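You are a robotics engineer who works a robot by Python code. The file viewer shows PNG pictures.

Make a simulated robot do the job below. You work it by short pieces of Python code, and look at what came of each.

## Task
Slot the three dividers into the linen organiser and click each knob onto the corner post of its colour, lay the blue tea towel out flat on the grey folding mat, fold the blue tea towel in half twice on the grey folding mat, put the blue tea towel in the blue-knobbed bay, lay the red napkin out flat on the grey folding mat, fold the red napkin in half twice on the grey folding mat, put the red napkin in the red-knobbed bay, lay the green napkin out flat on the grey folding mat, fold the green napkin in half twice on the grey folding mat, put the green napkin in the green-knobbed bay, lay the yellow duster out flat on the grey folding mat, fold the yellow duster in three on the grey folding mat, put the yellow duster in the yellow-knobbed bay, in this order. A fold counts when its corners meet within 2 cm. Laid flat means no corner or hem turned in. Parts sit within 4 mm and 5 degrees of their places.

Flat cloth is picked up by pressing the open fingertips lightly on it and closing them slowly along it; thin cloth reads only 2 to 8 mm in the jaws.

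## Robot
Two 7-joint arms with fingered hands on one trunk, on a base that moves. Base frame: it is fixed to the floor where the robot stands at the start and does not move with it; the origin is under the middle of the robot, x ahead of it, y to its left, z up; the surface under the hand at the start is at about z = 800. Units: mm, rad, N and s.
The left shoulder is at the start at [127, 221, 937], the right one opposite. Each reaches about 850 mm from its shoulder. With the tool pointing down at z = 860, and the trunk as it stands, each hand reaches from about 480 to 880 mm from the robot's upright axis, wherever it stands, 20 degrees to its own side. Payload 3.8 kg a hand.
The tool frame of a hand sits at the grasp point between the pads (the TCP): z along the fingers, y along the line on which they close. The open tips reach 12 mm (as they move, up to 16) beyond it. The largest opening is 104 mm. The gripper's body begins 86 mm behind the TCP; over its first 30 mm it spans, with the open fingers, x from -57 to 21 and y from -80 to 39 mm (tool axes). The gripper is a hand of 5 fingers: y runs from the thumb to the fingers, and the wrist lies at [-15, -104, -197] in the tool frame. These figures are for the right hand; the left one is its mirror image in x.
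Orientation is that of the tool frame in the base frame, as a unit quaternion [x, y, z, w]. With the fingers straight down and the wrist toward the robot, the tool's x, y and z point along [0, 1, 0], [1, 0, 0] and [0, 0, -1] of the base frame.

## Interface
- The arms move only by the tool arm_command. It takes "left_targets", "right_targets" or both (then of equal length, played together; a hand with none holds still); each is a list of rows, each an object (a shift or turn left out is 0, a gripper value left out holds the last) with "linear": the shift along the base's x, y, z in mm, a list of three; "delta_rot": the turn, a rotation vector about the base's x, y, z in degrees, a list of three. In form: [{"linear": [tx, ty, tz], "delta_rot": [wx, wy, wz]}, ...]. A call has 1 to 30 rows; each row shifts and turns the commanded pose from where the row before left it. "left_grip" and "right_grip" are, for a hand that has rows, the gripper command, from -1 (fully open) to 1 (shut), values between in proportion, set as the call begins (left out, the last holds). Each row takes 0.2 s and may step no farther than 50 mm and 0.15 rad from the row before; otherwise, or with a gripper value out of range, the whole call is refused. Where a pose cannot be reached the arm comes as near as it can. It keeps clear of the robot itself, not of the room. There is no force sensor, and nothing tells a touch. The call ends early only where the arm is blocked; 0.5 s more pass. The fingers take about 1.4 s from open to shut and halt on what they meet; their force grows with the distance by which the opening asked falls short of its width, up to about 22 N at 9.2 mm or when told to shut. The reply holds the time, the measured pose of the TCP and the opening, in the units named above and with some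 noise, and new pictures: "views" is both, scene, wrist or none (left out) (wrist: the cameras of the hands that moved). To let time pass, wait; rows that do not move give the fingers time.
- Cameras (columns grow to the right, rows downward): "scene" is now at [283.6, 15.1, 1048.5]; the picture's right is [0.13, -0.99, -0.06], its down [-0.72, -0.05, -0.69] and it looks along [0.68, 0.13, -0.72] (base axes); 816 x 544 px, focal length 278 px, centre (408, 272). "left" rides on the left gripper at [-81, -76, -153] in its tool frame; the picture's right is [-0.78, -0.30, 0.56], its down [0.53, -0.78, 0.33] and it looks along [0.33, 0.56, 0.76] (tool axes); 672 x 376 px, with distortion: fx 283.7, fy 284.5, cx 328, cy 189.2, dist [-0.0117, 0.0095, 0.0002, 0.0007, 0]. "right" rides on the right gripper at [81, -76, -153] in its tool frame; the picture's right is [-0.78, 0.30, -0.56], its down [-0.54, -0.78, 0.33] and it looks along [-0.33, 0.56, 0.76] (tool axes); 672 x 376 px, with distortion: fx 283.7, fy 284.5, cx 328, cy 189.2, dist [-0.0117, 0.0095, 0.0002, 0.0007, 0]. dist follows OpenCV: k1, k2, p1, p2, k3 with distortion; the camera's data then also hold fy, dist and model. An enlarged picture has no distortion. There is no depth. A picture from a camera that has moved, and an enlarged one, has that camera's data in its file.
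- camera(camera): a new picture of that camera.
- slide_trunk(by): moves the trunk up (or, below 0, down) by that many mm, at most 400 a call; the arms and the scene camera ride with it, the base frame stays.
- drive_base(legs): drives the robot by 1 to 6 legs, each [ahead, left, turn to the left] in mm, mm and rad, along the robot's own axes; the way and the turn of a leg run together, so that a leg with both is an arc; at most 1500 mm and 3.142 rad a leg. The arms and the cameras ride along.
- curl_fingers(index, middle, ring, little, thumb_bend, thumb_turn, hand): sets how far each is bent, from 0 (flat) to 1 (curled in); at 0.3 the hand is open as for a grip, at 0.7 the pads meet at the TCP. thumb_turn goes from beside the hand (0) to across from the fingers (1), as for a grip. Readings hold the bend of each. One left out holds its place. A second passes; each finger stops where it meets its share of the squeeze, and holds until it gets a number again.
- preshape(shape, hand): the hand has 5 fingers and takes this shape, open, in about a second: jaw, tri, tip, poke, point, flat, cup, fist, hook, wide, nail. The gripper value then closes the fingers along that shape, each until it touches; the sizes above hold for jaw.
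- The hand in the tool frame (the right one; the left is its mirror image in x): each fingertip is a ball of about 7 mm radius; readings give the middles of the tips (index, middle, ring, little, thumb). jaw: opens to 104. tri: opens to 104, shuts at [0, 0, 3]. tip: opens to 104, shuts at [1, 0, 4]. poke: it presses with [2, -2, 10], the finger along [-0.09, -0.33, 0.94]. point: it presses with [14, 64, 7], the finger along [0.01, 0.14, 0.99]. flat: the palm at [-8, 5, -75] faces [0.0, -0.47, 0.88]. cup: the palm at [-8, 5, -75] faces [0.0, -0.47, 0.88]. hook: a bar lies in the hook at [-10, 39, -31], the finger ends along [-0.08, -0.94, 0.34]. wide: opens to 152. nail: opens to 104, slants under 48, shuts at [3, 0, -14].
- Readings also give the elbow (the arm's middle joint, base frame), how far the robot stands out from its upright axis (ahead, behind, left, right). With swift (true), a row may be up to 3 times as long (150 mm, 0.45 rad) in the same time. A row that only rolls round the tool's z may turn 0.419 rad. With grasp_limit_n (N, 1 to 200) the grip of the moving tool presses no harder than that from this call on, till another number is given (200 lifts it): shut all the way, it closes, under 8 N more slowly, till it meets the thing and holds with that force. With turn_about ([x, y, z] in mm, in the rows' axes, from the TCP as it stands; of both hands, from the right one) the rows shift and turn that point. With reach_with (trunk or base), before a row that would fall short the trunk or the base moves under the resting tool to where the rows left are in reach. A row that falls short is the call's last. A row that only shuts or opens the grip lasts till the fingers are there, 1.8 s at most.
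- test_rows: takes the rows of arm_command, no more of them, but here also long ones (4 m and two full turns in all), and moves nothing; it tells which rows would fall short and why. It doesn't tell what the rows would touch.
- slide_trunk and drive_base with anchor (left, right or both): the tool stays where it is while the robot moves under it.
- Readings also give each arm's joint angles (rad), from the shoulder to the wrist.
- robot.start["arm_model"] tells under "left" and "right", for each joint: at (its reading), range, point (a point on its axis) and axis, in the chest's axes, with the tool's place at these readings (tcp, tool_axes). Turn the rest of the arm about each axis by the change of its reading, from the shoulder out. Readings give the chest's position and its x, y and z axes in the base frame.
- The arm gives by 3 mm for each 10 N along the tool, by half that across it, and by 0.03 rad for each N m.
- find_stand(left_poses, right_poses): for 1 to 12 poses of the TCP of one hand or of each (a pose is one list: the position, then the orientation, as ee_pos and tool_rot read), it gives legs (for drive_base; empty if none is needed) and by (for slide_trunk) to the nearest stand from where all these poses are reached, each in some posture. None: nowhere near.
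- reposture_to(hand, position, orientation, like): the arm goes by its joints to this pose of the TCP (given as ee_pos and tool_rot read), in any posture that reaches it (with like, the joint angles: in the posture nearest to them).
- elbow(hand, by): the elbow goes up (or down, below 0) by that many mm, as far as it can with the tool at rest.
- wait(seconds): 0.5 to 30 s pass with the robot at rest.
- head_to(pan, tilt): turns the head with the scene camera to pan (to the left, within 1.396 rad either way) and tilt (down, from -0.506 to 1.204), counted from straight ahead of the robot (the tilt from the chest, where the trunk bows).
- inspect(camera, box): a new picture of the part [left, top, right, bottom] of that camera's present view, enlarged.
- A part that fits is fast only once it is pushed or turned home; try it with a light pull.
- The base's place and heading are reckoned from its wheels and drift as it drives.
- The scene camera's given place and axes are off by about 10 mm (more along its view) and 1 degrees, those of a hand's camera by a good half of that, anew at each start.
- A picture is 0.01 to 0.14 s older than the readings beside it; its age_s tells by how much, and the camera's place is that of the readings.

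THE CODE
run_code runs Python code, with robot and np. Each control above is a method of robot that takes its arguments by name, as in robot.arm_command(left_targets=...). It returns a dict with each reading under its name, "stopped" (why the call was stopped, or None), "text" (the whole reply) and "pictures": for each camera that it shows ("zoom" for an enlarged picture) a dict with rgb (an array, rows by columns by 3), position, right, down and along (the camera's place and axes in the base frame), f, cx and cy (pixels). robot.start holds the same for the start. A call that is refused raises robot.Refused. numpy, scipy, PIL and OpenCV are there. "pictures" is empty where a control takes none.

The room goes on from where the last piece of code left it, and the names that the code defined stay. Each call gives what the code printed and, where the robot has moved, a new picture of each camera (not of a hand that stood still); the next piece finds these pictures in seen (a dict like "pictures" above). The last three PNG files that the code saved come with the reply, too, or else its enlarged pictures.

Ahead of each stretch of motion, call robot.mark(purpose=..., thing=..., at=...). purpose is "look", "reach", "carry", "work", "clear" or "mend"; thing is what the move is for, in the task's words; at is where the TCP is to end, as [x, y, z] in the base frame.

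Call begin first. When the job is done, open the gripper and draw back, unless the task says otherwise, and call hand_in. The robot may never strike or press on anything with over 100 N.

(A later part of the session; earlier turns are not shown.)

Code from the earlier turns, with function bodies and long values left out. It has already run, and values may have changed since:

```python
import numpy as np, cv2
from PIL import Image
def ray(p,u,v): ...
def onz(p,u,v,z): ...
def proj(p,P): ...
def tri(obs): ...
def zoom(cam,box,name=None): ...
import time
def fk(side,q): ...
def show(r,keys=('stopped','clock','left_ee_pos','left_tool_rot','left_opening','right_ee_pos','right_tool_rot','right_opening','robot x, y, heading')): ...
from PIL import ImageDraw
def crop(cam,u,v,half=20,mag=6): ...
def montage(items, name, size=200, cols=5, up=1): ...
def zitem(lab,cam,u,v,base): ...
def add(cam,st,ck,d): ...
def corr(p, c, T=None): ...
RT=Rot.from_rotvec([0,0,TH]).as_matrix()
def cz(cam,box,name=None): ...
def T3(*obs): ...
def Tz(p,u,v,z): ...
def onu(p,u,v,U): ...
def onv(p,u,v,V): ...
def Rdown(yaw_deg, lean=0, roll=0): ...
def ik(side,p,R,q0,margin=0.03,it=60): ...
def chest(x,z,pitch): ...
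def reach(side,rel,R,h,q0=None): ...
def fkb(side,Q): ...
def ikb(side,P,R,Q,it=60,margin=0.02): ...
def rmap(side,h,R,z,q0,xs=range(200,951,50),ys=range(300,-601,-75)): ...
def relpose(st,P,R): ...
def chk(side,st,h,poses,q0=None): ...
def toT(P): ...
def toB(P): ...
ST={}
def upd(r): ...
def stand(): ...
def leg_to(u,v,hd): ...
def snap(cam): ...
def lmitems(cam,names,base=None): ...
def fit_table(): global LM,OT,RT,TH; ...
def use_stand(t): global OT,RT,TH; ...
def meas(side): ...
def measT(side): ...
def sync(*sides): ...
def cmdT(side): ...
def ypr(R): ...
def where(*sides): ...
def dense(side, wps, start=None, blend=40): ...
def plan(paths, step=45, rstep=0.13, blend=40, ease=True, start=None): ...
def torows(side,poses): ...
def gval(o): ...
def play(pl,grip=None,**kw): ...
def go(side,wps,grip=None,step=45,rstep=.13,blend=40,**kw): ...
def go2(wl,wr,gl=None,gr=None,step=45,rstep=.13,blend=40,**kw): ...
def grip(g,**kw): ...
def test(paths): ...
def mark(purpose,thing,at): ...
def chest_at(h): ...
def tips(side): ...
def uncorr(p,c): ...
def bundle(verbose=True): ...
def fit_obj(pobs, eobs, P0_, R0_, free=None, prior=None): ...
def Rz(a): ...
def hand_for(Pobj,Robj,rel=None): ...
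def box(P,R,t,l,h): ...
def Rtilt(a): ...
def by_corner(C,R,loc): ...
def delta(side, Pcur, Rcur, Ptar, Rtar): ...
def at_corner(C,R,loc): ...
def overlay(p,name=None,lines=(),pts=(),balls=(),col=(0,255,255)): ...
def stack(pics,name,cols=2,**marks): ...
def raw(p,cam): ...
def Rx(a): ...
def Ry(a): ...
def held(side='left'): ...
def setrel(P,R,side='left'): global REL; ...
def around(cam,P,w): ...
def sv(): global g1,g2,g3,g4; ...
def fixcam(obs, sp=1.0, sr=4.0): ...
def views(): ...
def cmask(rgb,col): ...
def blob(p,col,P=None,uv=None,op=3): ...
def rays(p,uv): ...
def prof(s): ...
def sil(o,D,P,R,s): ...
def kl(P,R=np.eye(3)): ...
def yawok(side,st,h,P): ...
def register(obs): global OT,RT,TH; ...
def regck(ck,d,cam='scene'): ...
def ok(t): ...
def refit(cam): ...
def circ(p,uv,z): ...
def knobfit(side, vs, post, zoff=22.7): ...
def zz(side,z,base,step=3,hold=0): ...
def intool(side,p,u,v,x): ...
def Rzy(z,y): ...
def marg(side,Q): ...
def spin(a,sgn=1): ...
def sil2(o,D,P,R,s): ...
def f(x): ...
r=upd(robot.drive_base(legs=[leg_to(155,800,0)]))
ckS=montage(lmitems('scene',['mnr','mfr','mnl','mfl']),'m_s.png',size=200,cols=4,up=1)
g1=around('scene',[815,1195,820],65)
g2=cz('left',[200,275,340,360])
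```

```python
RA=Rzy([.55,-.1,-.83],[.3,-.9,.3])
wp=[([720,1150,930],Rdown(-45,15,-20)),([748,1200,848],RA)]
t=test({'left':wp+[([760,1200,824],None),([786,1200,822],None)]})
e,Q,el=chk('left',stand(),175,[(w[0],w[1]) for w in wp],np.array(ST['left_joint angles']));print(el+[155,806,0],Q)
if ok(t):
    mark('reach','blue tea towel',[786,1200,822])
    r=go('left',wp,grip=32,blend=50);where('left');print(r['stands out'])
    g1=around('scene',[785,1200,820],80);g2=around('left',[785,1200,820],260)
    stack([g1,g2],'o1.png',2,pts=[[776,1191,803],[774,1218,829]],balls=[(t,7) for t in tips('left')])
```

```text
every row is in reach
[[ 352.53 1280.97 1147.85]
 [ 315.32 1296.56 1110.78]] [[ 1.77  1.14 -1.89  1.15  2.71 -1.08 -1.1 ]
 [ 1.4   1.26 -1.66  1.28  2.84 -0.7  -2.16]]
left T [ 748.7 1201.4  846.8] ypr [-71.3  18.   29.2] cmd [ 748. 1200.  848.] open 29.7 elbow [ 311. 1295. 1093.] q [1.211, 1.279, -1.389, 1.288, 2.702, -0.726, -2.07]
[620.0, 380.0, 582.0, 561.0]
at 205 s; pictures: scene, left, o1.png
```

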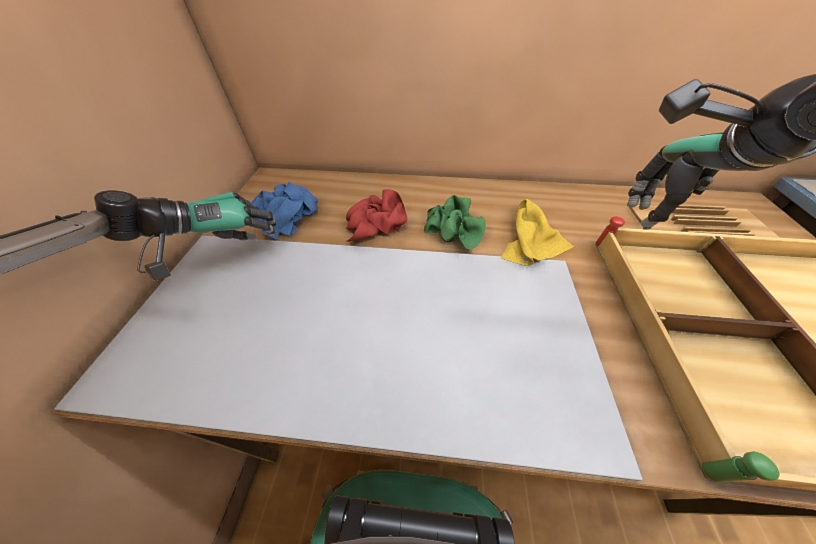

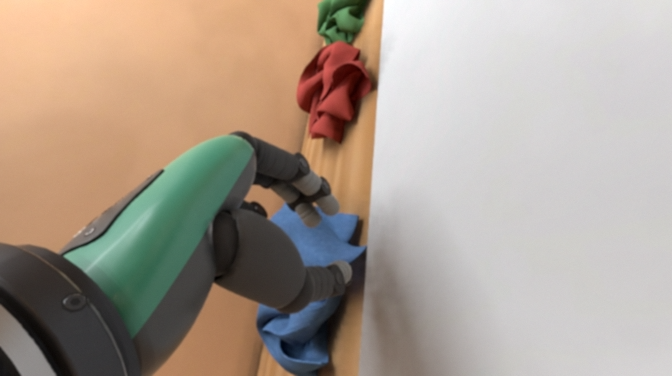

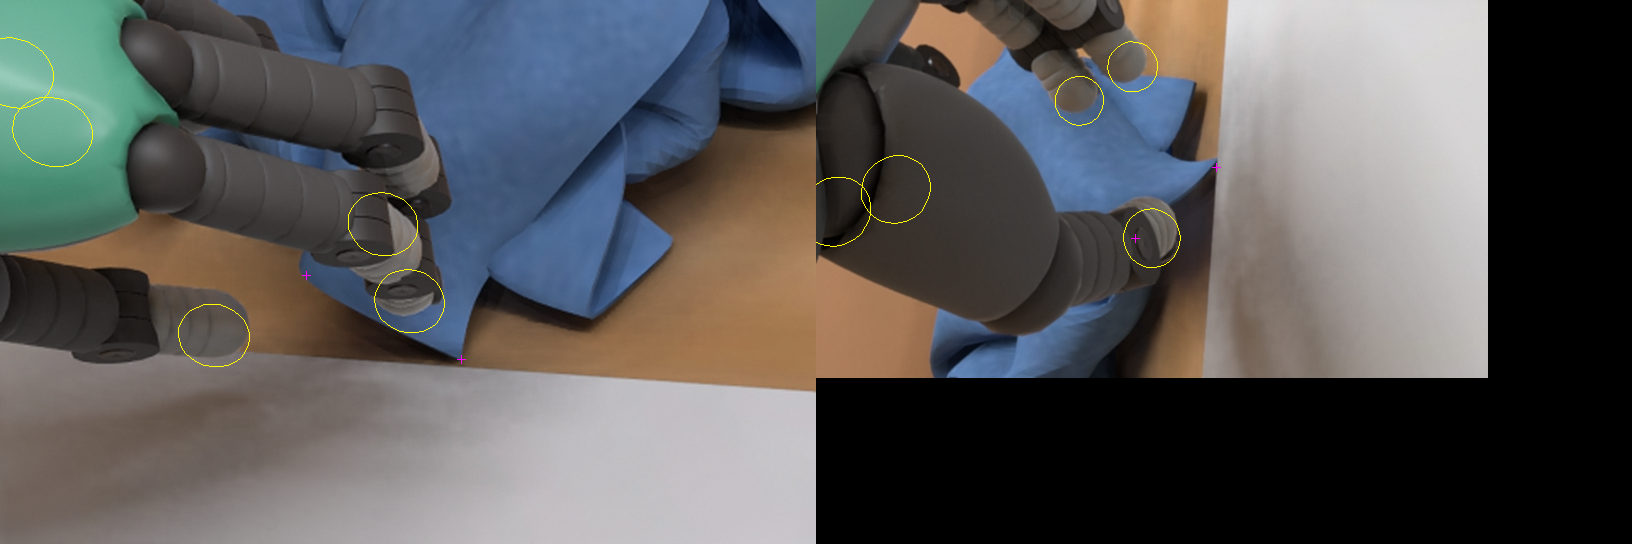

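```python
r=go('left',[([757,1198,824],None),([786,1197,821],None)],step=12,blend=8);where('left');print(r['stands out'])
g1=around('scene',[785,1200,820],80);g2=around('left',[785,1200,820],200)
stack([g1,g2],'o1.png',2)
```

```text
left T [ 784.6 1197.2  819.4] ypr [-71.9  17.8  29.2] cmd [ 786. 1197.  821.] open 32.4 elbow [ 348. 1267. 1058.] q [1.084, 1.073, -1.161, 1.037, 2.545, -0.822, -2.053]
[658.0, 380.0, 579.0, 562.0]
at 207 s; pictures: scene, left, o1.png
```

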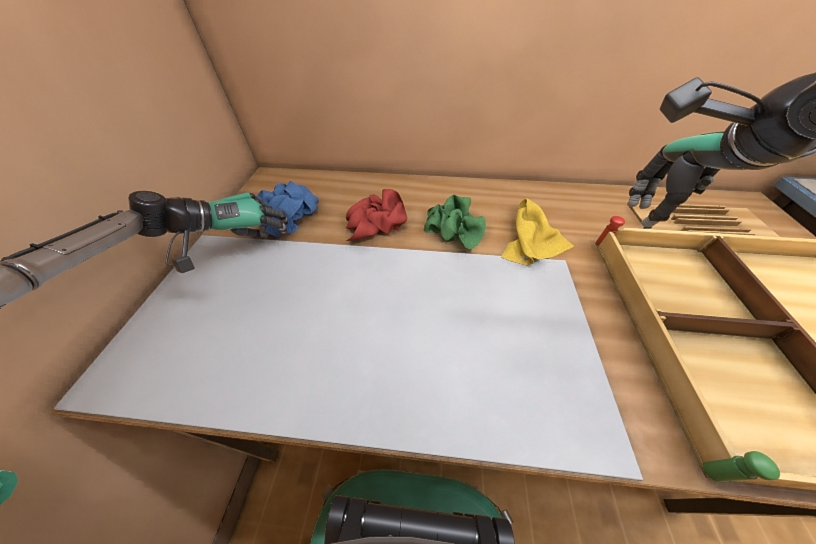

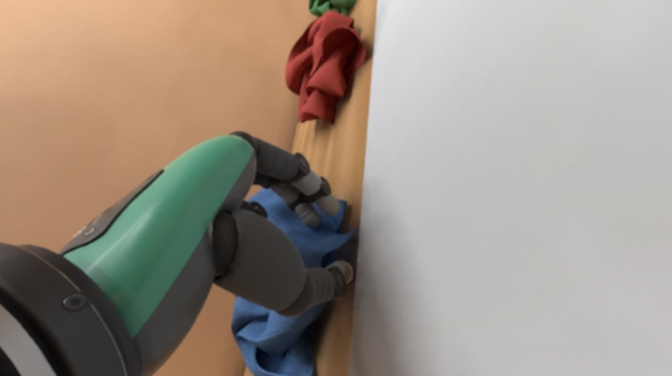

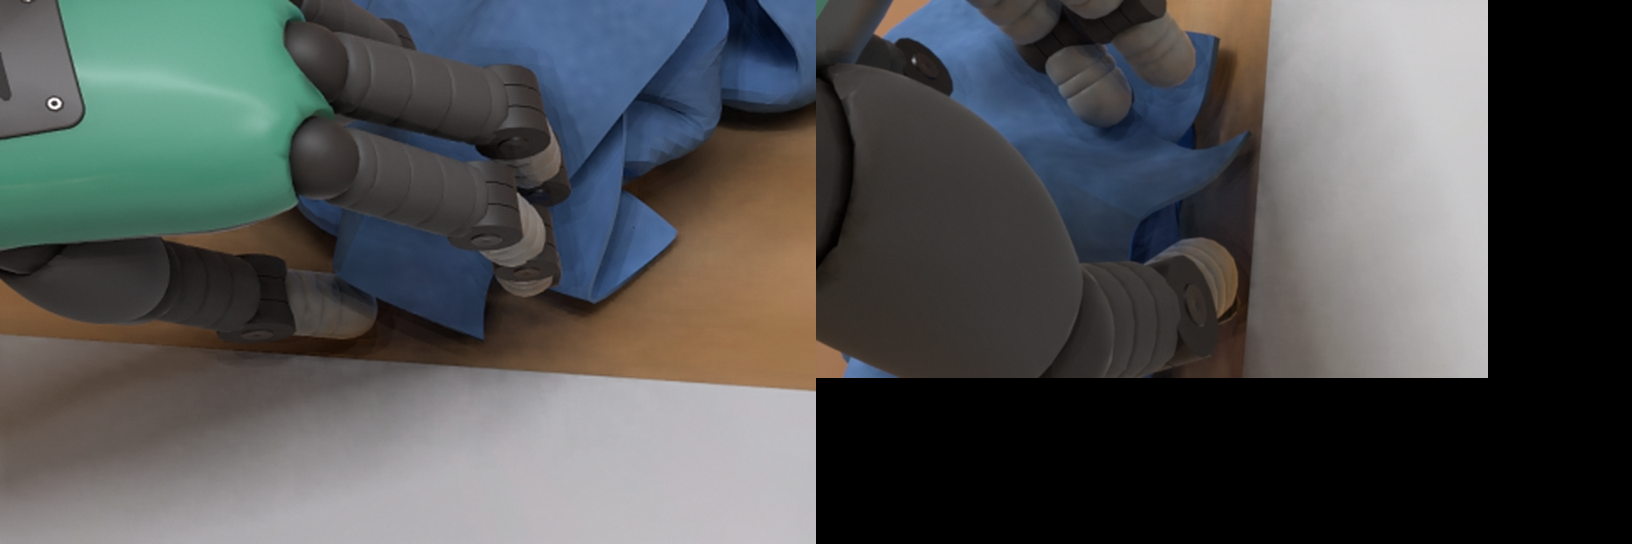

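```python
r=go('left',[([795,1191,820.5],None)],step=6)
r=grip({'left':0});where('left');print(r['left_fingertips'])
r=go('left',[([785,1191,860],None)],step=15);print(r['left_opening'],r['left_fingertips'])
pm,_=measT('left');g1=around('scene',pm,80);g2=around('left',pm,200)
stack([g1,g2],'o1.png',2)
```

```text
left T [ 793.3 1193.8  819.7] ypr [-71.5  17.9  29.2] cmd [ 795.  1191.   820.5] open 10.7 elbow [ 354. 1261. 1050.] q [1.059, 1.033, -1.093, 1.005, 2.478, -0.834, -2.023]
[[-9.3, 9.1, 3.4], [8.4, 10.3, 4.1], [24.9, -7.5, -54.8], [36.4, -8.0, -61.1], [-0.4, -14.9, 2.5]]
0.0 [[-9.0, 1.1, 4.2], [8.2, 0.0, 3.9], [25.8, -7.2, -61.0], [35.6, -6.8, -67.2], [-0.2, -9.3, 3.6]]
at 211 s; pictures: scene, left, o1.png
```

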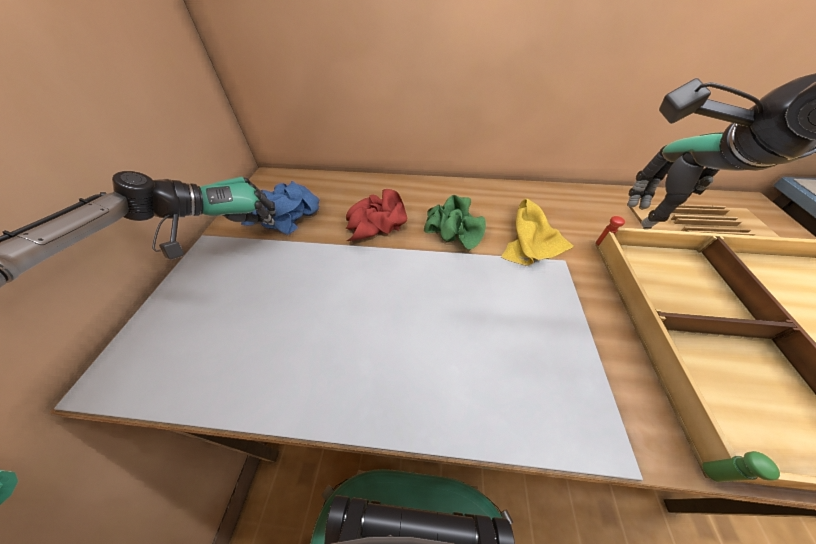

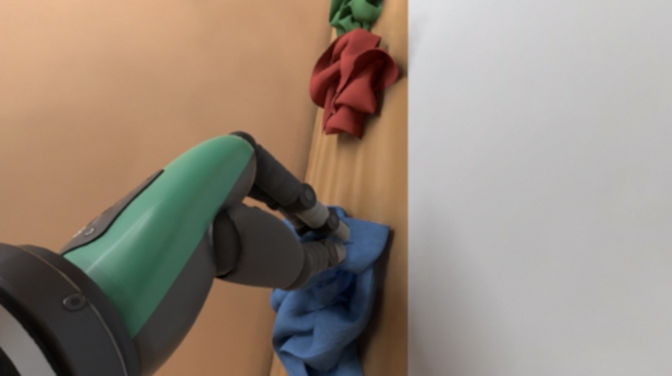

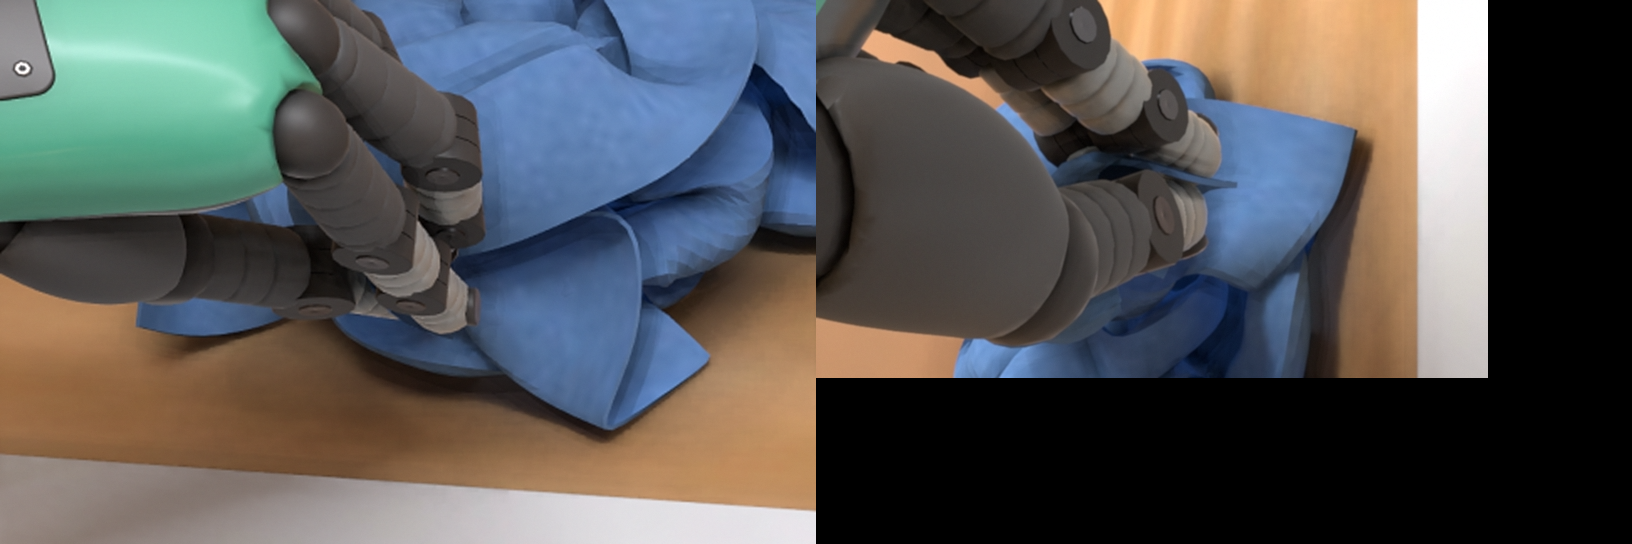

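```python
wp=[([740,1180,950],Rdown(-50,15,10)),([660,1120,1080],Rdown(-20,10,-20)),([640,1020,1200],Rdown(-10,10,-50))]
t=test({'left':wp+[([640,950,1380],Rdown(-10,10,-70))]})
mark('carry','blue tea towel',[640,1020,1200])
r=go('left',wp,step=35,blend=60);where('left');print(r['stands out'],r['left_fingertips'])
```

```text
every row is in reach
left T [ 639.1 1023.3 1200.8] ypr [-10.    9.8 -49.8] cmd [ 640. 1020. 1200.] open 0.0 elbow [ 271. 1310. 1155.] q [1.517, 1.45, -0.92, 1.899, 2.192, -0.949, 0.483]
[597.0, 380.0, 574.0, 561.0] [[-9.2, 0.2, 3.0], [9.2, -0.4, 3.2], [25.2, -3.8, -65.4], [36.8, -4.9, -69.9], [-0.2, -9.3, 3.6]]
at 214 s; pictures: scene, left
```

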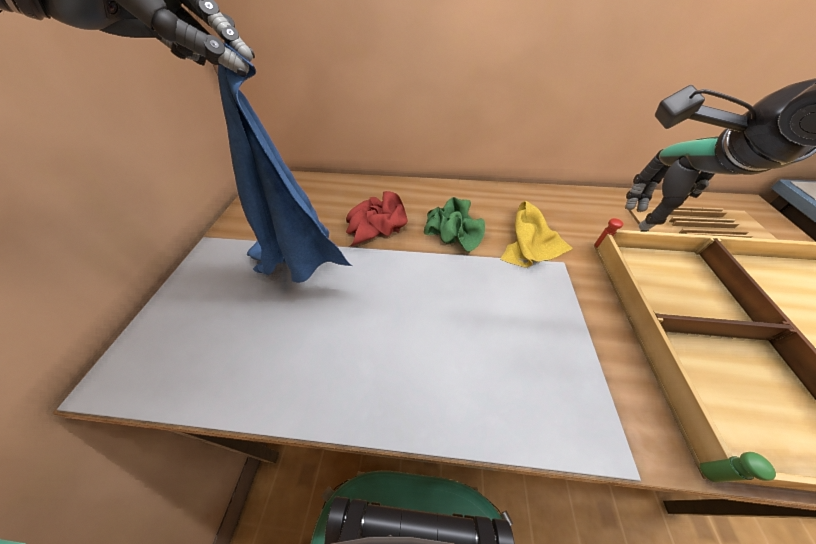

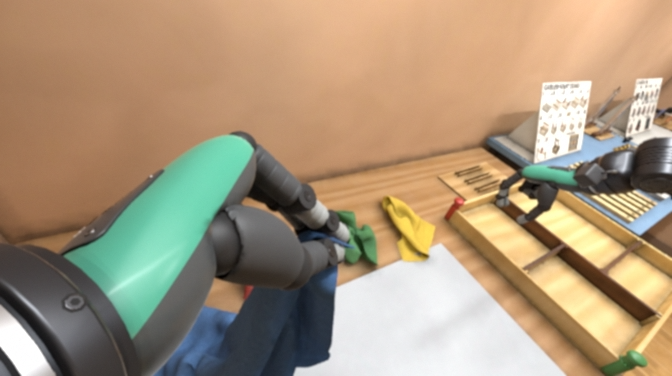

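```python
g1=cz('scene',[130,50,490,290]);overlay(g1,'o1.png')
g2=cz('scene',[235,200,370,290]);overlay(g2,'o2.png')
g3=cz('left',[150,230,400,376]);overlay(g3,'o3.png')
sc=snap('scene');pm,_=measT('left')
for z in(806,850,900,950): P=Tz(sc,351,265,z);print(P,np.linalg.norm(P-pm))
```

```text
[714.98 992.64 806.  ] 403.19892959733556
[677.02 976.38 850.  ] 355.9552108393871
[633.88 957.9  900.  ] 307.87749931144816
[590.74 939.42 950.  ] 268.8451312003845
at 218 s; pictures: o1.png, o2.png, o3.png
```

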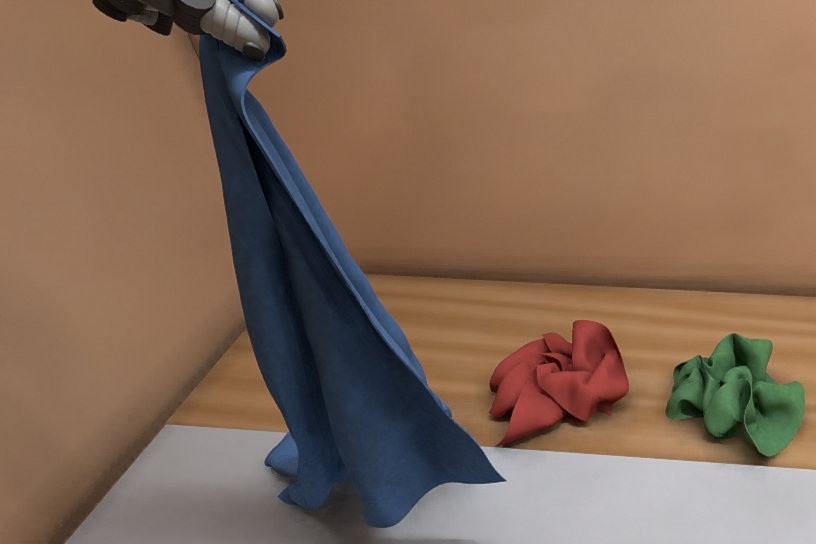

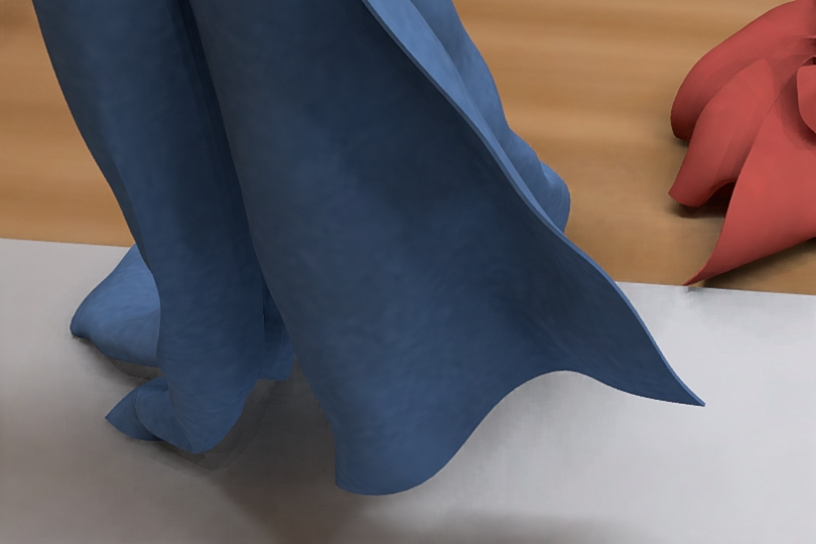

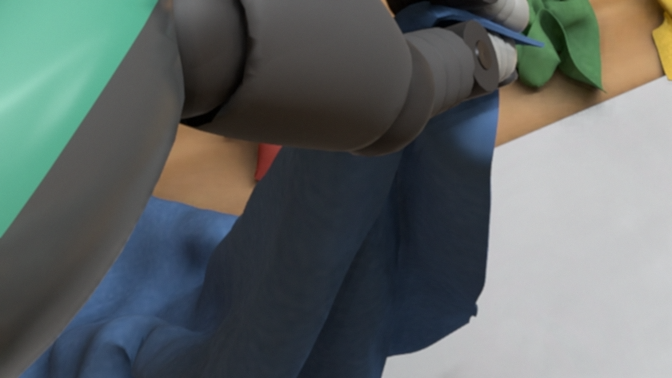

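```python
g2=cz('scene',[235,200,370,290]);g3=cz('left',[280,310,380,376]);stack([g2,g3],'o1.png',2)
pm,Rm=measT('left');print(pm)
lp=snap('left');print(proj(lp,[toB(Tz(g2,705,404,z)) for z in(830,860,890,920)]))
overlay(g3,'o2.png',lines=[[Tz(g2,705,404,z) for z in(830,920)]],pts=[Tz(g2,705,404,z) for z in(830,860,890,920)]);
```

```text
[ 639.08 1023.33 1200.8 ]
[[294.37 348.58]
 [309.18 353.92]
 [326.08 360.01]
 [345.53 367.  ]]
at 218 s; pictures: o1.png, o2.png
```

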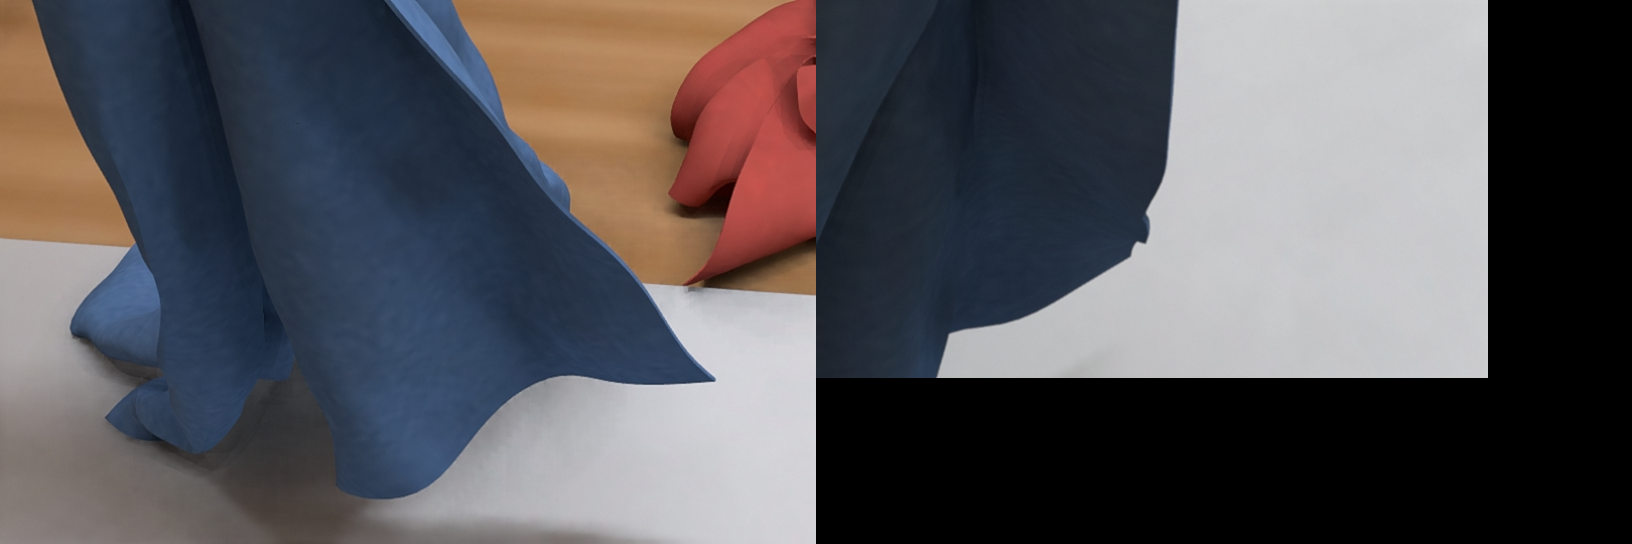

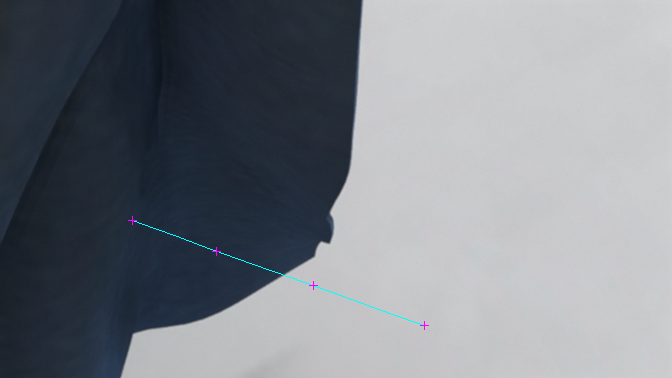

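```python
mark('carry','blue tea towel',[560,900,1390])
RLH=Rdown(60,0,-70)
t=test({'left':[([680,960,1310],Rdown(25,5,-62)),([700,900,1390],RLH)]})
if ok(t):
    r=go('left',[([680,960,1310],Rdown(25,5,-62)),([700,900,1390],RLH)],step=30,rstep=.1,blend=60)
    r=upd(robot.drive_base(legs=[leg_to(10,805,0)]));sync();where();print(stand(),r['stands out'],r['left_fingertips'])
```

```text
every row is in reach
left T [ 555.6  903.7 1388.2] ypr [ 60.2  -0.2 -70. ] cmd [ 555.6  903.7 1388.2] open 0.0 elbow [ 281. 1178. 1264.] q [2.147, 0.649, -1.126, 1.857, 0.833, -1.744, 2.429]
right T [ 548.5  494.5 1000.9] ypr [-10.2  -0.   -0.3] cmd [ 548.5  494.5 1000.9] open 35.4 elbow [ 182.  313. 1124.] q [1.389, 1.234, -1.051, 1.97, -2.08, 1.388, -2.272]
[ 10.47 804.16  -0.08] [598.0, 362.0, 450.0, 561.0] [[-9.2, -0.4, 3.2], [9.8, -3.1, 3.4], [25.2, -3.8, -65.4], [36.8, -4.9, -69.9], [-0.2, -9.3, 3.6]]
at 224 s; pictures: scene, right, left
```

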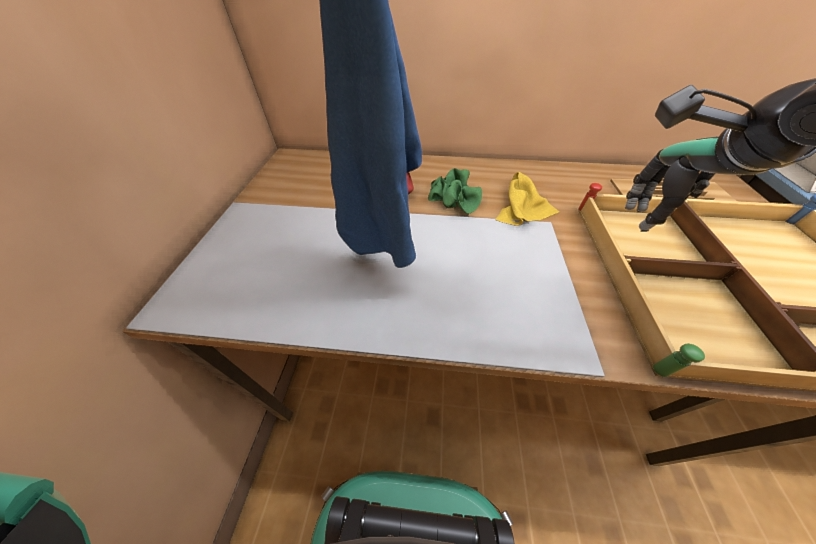

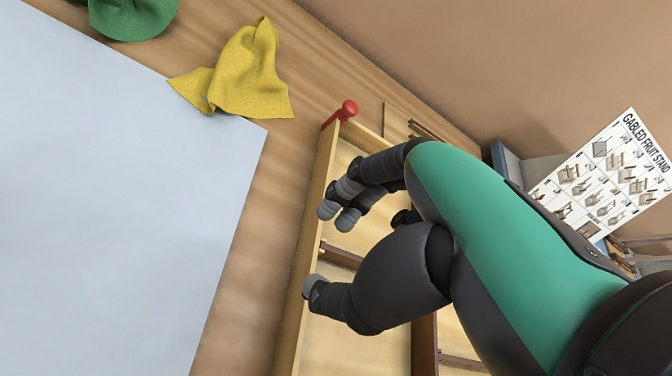

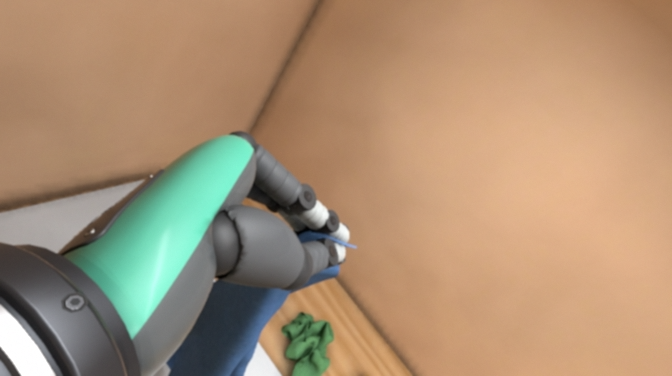

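```python
mark('reach','blue tea towel',[500,860,920])
RRH=Rdown(15,0,70)
wp=[([490,700,980],RRH)]
t=test({'right':wp})
r=go('right',wp,grip=70);r=upd(robot.wait(seconds=2));where('right')
g1=cz('scene',[250,100,520,280]);overlay(g1,'o1.png');g2=snap('right');Image.fromarray(g2['rgb']).resize((1344,752),Image.BICUBIC).save('o2.png')
```

```text
every row is in reach
right T [488.4 701.7 979.9] ypr [14.9  0.1 69.8] cmd [490. 700. 980.] open 68.6 elbow [ 155.  318. 1059.] q [0.808, 1.192, -0.862, 1.934, -0.805, 0.565, -2.971]
at 229 s; pictures: scene, right, o1.png, o2.png
```

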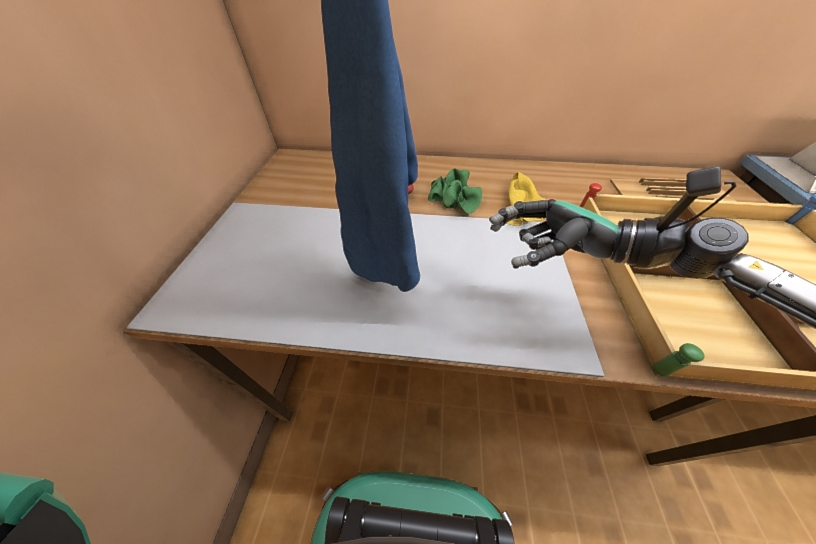

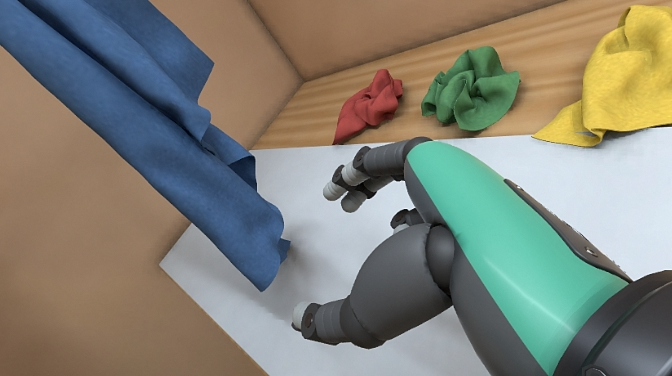

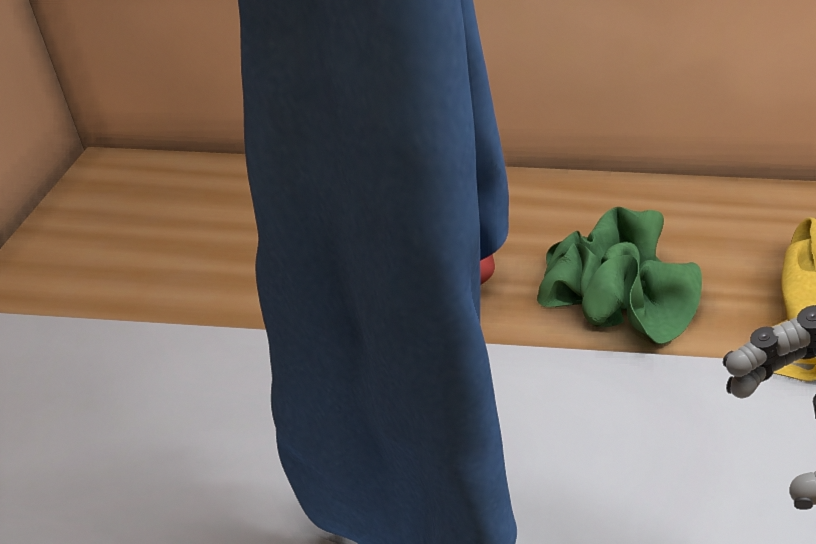

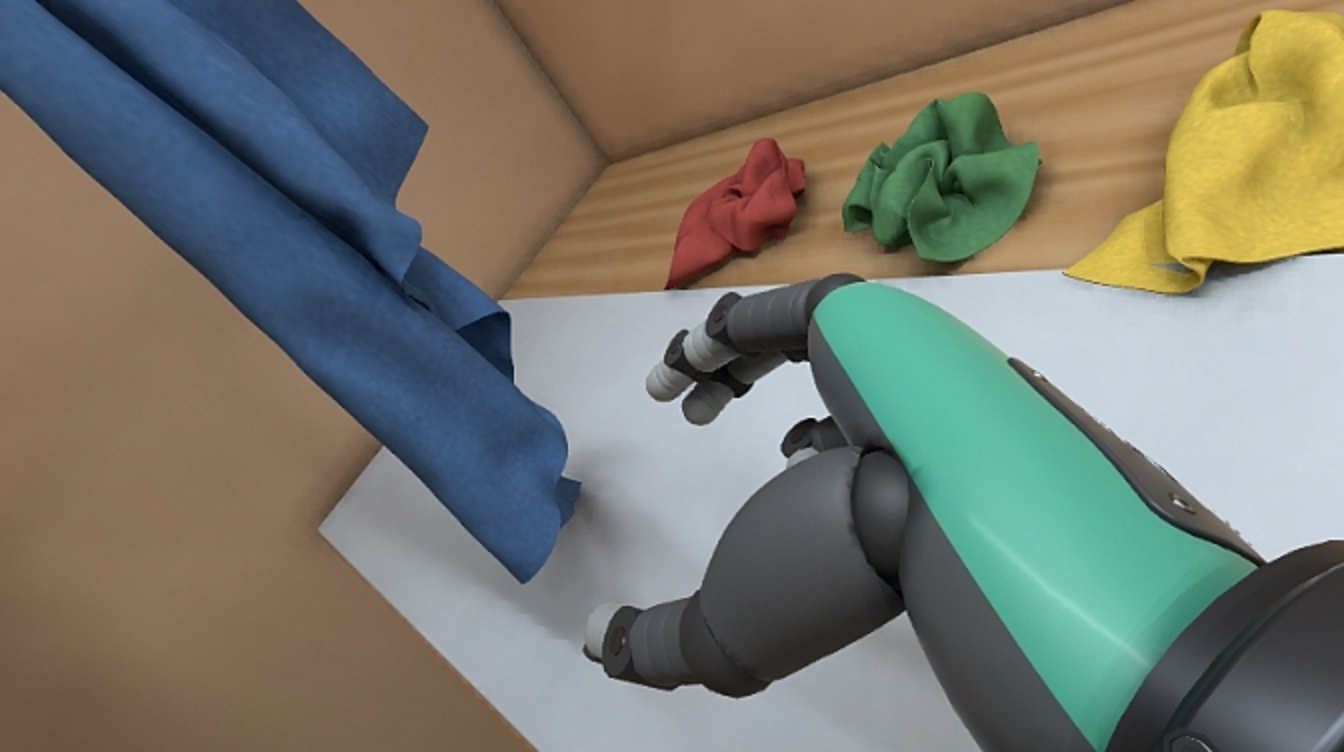

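```python
g1=cz('scene',[320,220,440,300]);overlay(g1,'o1.png');g2=cz('right',[150,110,350,310]);overlay(g2,'o2.png');g3=cz('right',[200,200,320,300]);overlay(g3,'o3.png');
```

```text
at 229 s; pictures: o1.png, o2.png, o3.png
```

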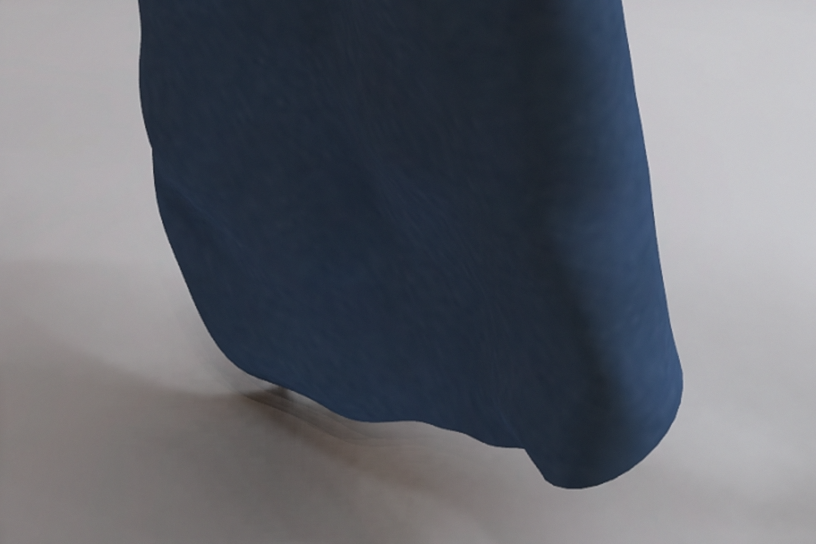

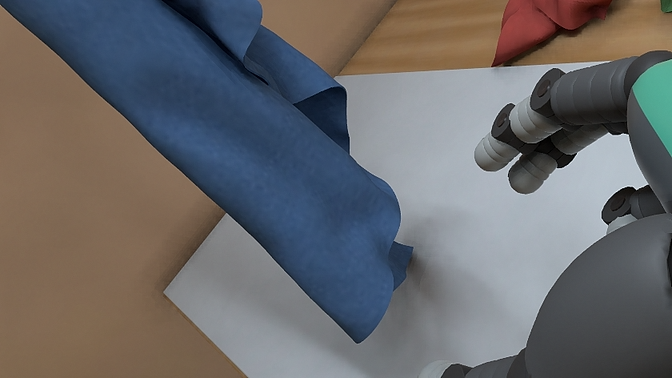

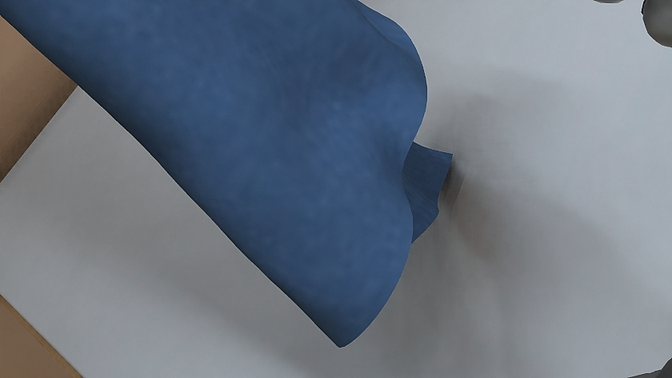

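```python
g2=cz('right',[165,105,290,215]);overlay(g2,'o2.png');g3=cz('right',[0,0,260,160]);overlay(g3,'o3.png');g1=cz('scene',[280,0,480,210]);overlay(g1,'o1.png')
g4=cz('left',[240,200,400,320]);print(T3((snap('scene'),356,278),(snap('right'),290,242)))
```

```text
(array([538.13, 975.5 , 796.3 ]), [2.5, 2.5])
at 229 s; pictures: o2.png, o3.png, o1.png
```

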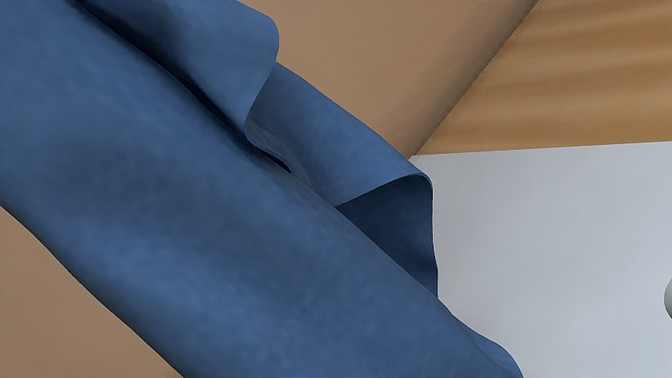

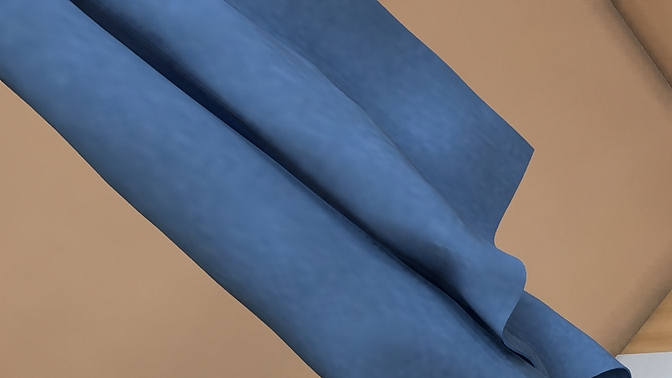

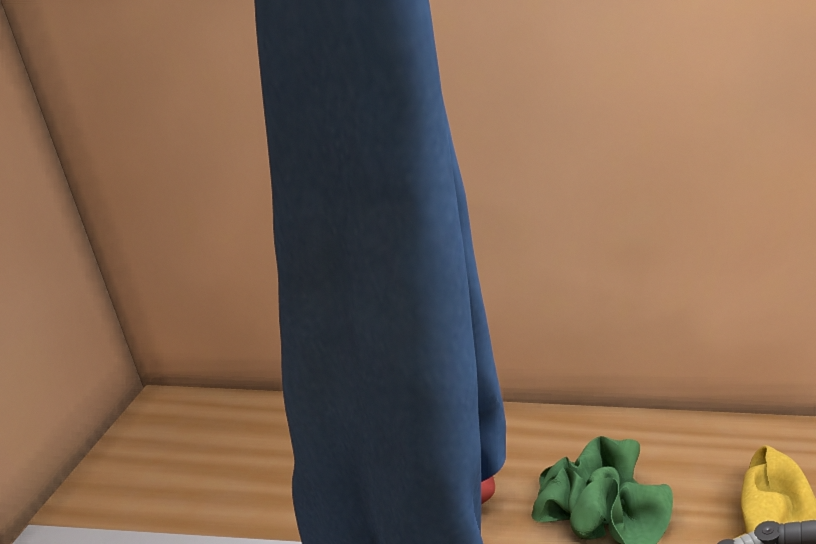

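```python
mark('carry','blue tea towel',[540,900,1415])
RLH=Rdown(-10,0,-70)
t=test({'left':[([540,900,1415],RLH)]})
if ok(t):
    r=go('left',[([540,900,1415],RLH)],rstep=.09);r=upd(robot.wait(seconds=2));where('left');print(r['stands out'])
    g1=cz('scene',[260,120,500,310]);overlay(g1,'o1.png');g2=cz('right',[100,40,400,320]);overlay(g2,'o2.png')
```

```text
every row is in reach
left T [ 538.8  899.8 1415.6] ypr [-10.   0. -70.] cmd [ 540.  900. 1415.] open 0.0 elbow [ 298. 1191. 1204.] q [1.845, 0.675, -0.681, 1.328, 1.855, -1.302, 1.094]
[585.0, 362.0, 466.0, 559.0]
at 236 s; pictures: scene, left, o1.png, o2.png
```

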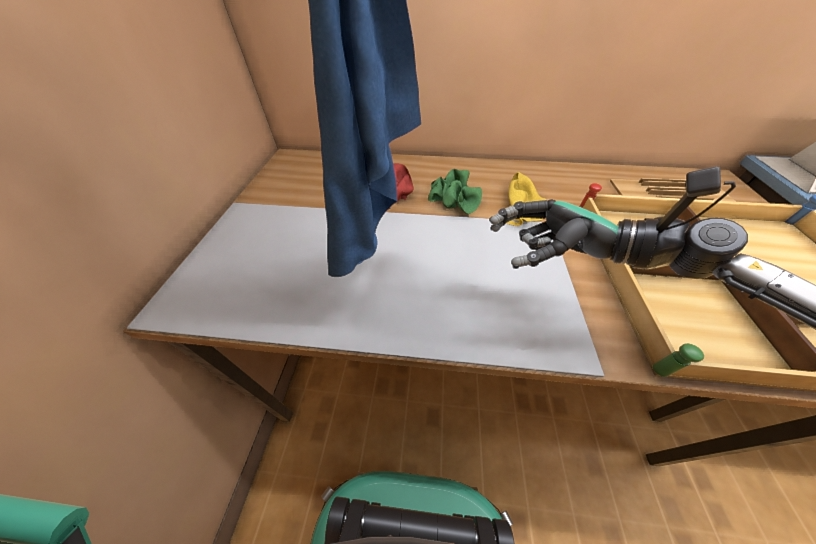

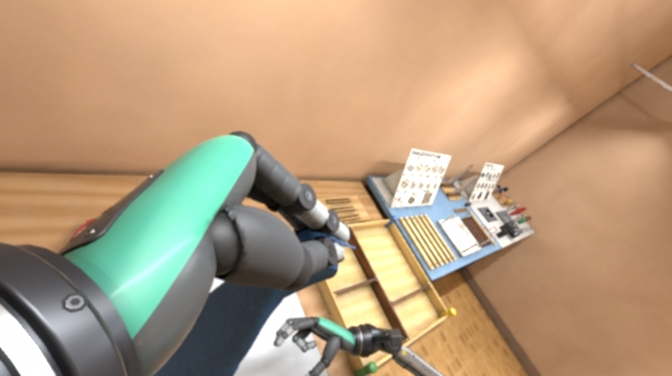

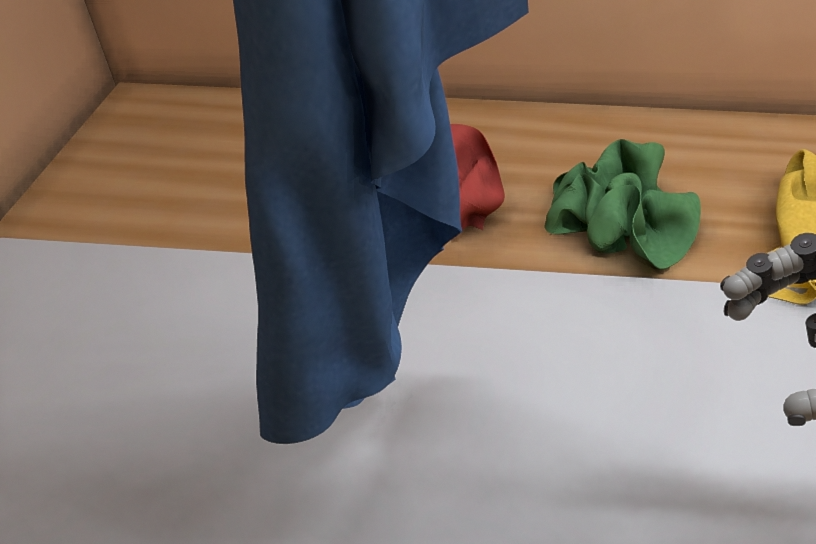

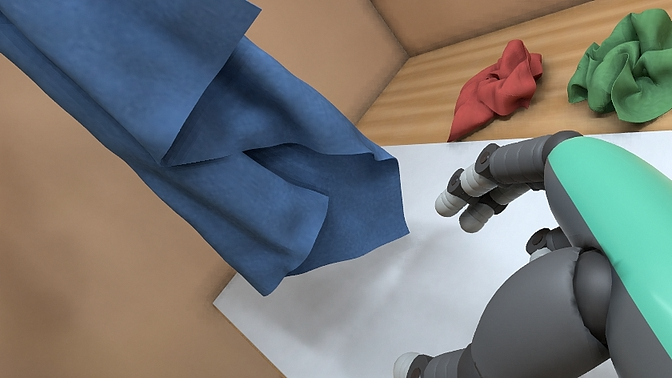

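```python
g1=cz('scene',[315,195,435,285]);g2=cz('right',[170,130,350,280]);stack([g1,g2],'o1.png',2)
time.sleep(1.0)
g3=cz('scene',[315,195,435,285]);g4=cz('right',[170,130,350,280]);stack([g3,g4],'o2.png',2)
```

```text
at 237 s; pictures: o1.png, o2.png
```

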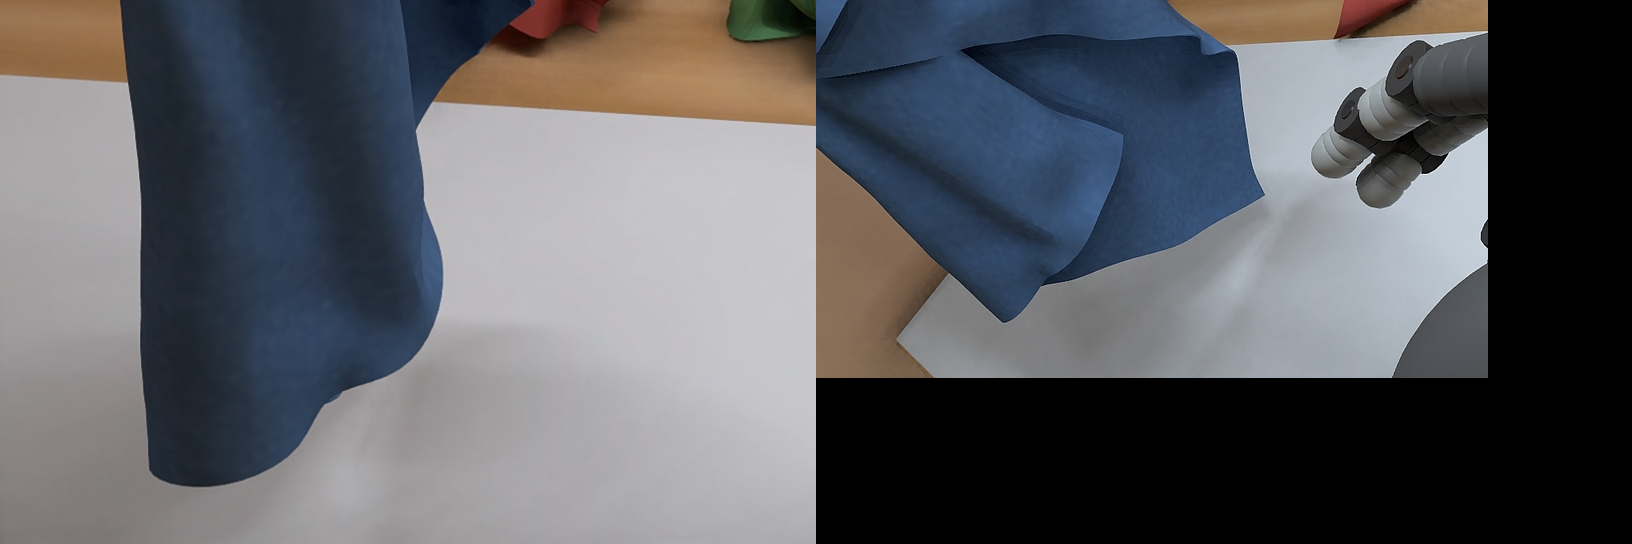

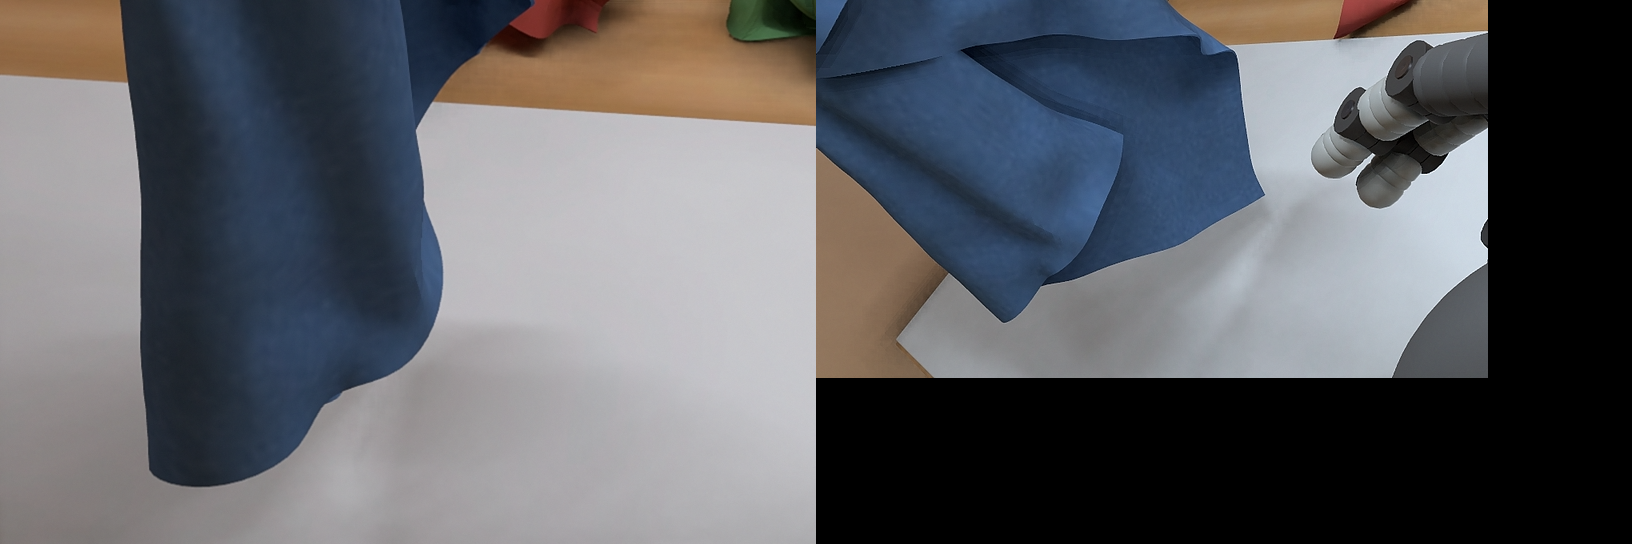

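```python
def epi(pa,uvs,pb,name,zs=np.arange(820,1100,20),axis=2):
    im=overlay(pb);d=ImageDraw.Draw(im);cols=[(0,255,255),(255,255,0),(255,0,255),(0,255,0),(255,128,0),(255,255,255)]
    for i,(u,v) in enumerate(uvs):
        o,dd=ray(pa,u,v);o=toT(o);dd=dd@RT;P=np.array([o+dd*(z-o[axis])/dd[axis] for z in zs]);q=proj(pb,toB(P));d.line([tuple(x) for x in q],fill=cols[i%6])
        for z,(a,b) in zip(zs,q): d.ellipse([a-2,b-2,a+2,b+2],fill=cols[i%6]);d.text((a+3,b+3),'%d:%d'%(i,z),fill=cols[i%6])
    if name: im.save(name)
    return im
epi(g2,[(307,134),(296,195),(268,250),(188,322),(448,195),(225,108)],g1,'o1.png');
```

```text
at 237 s; pictures: o1.png
```

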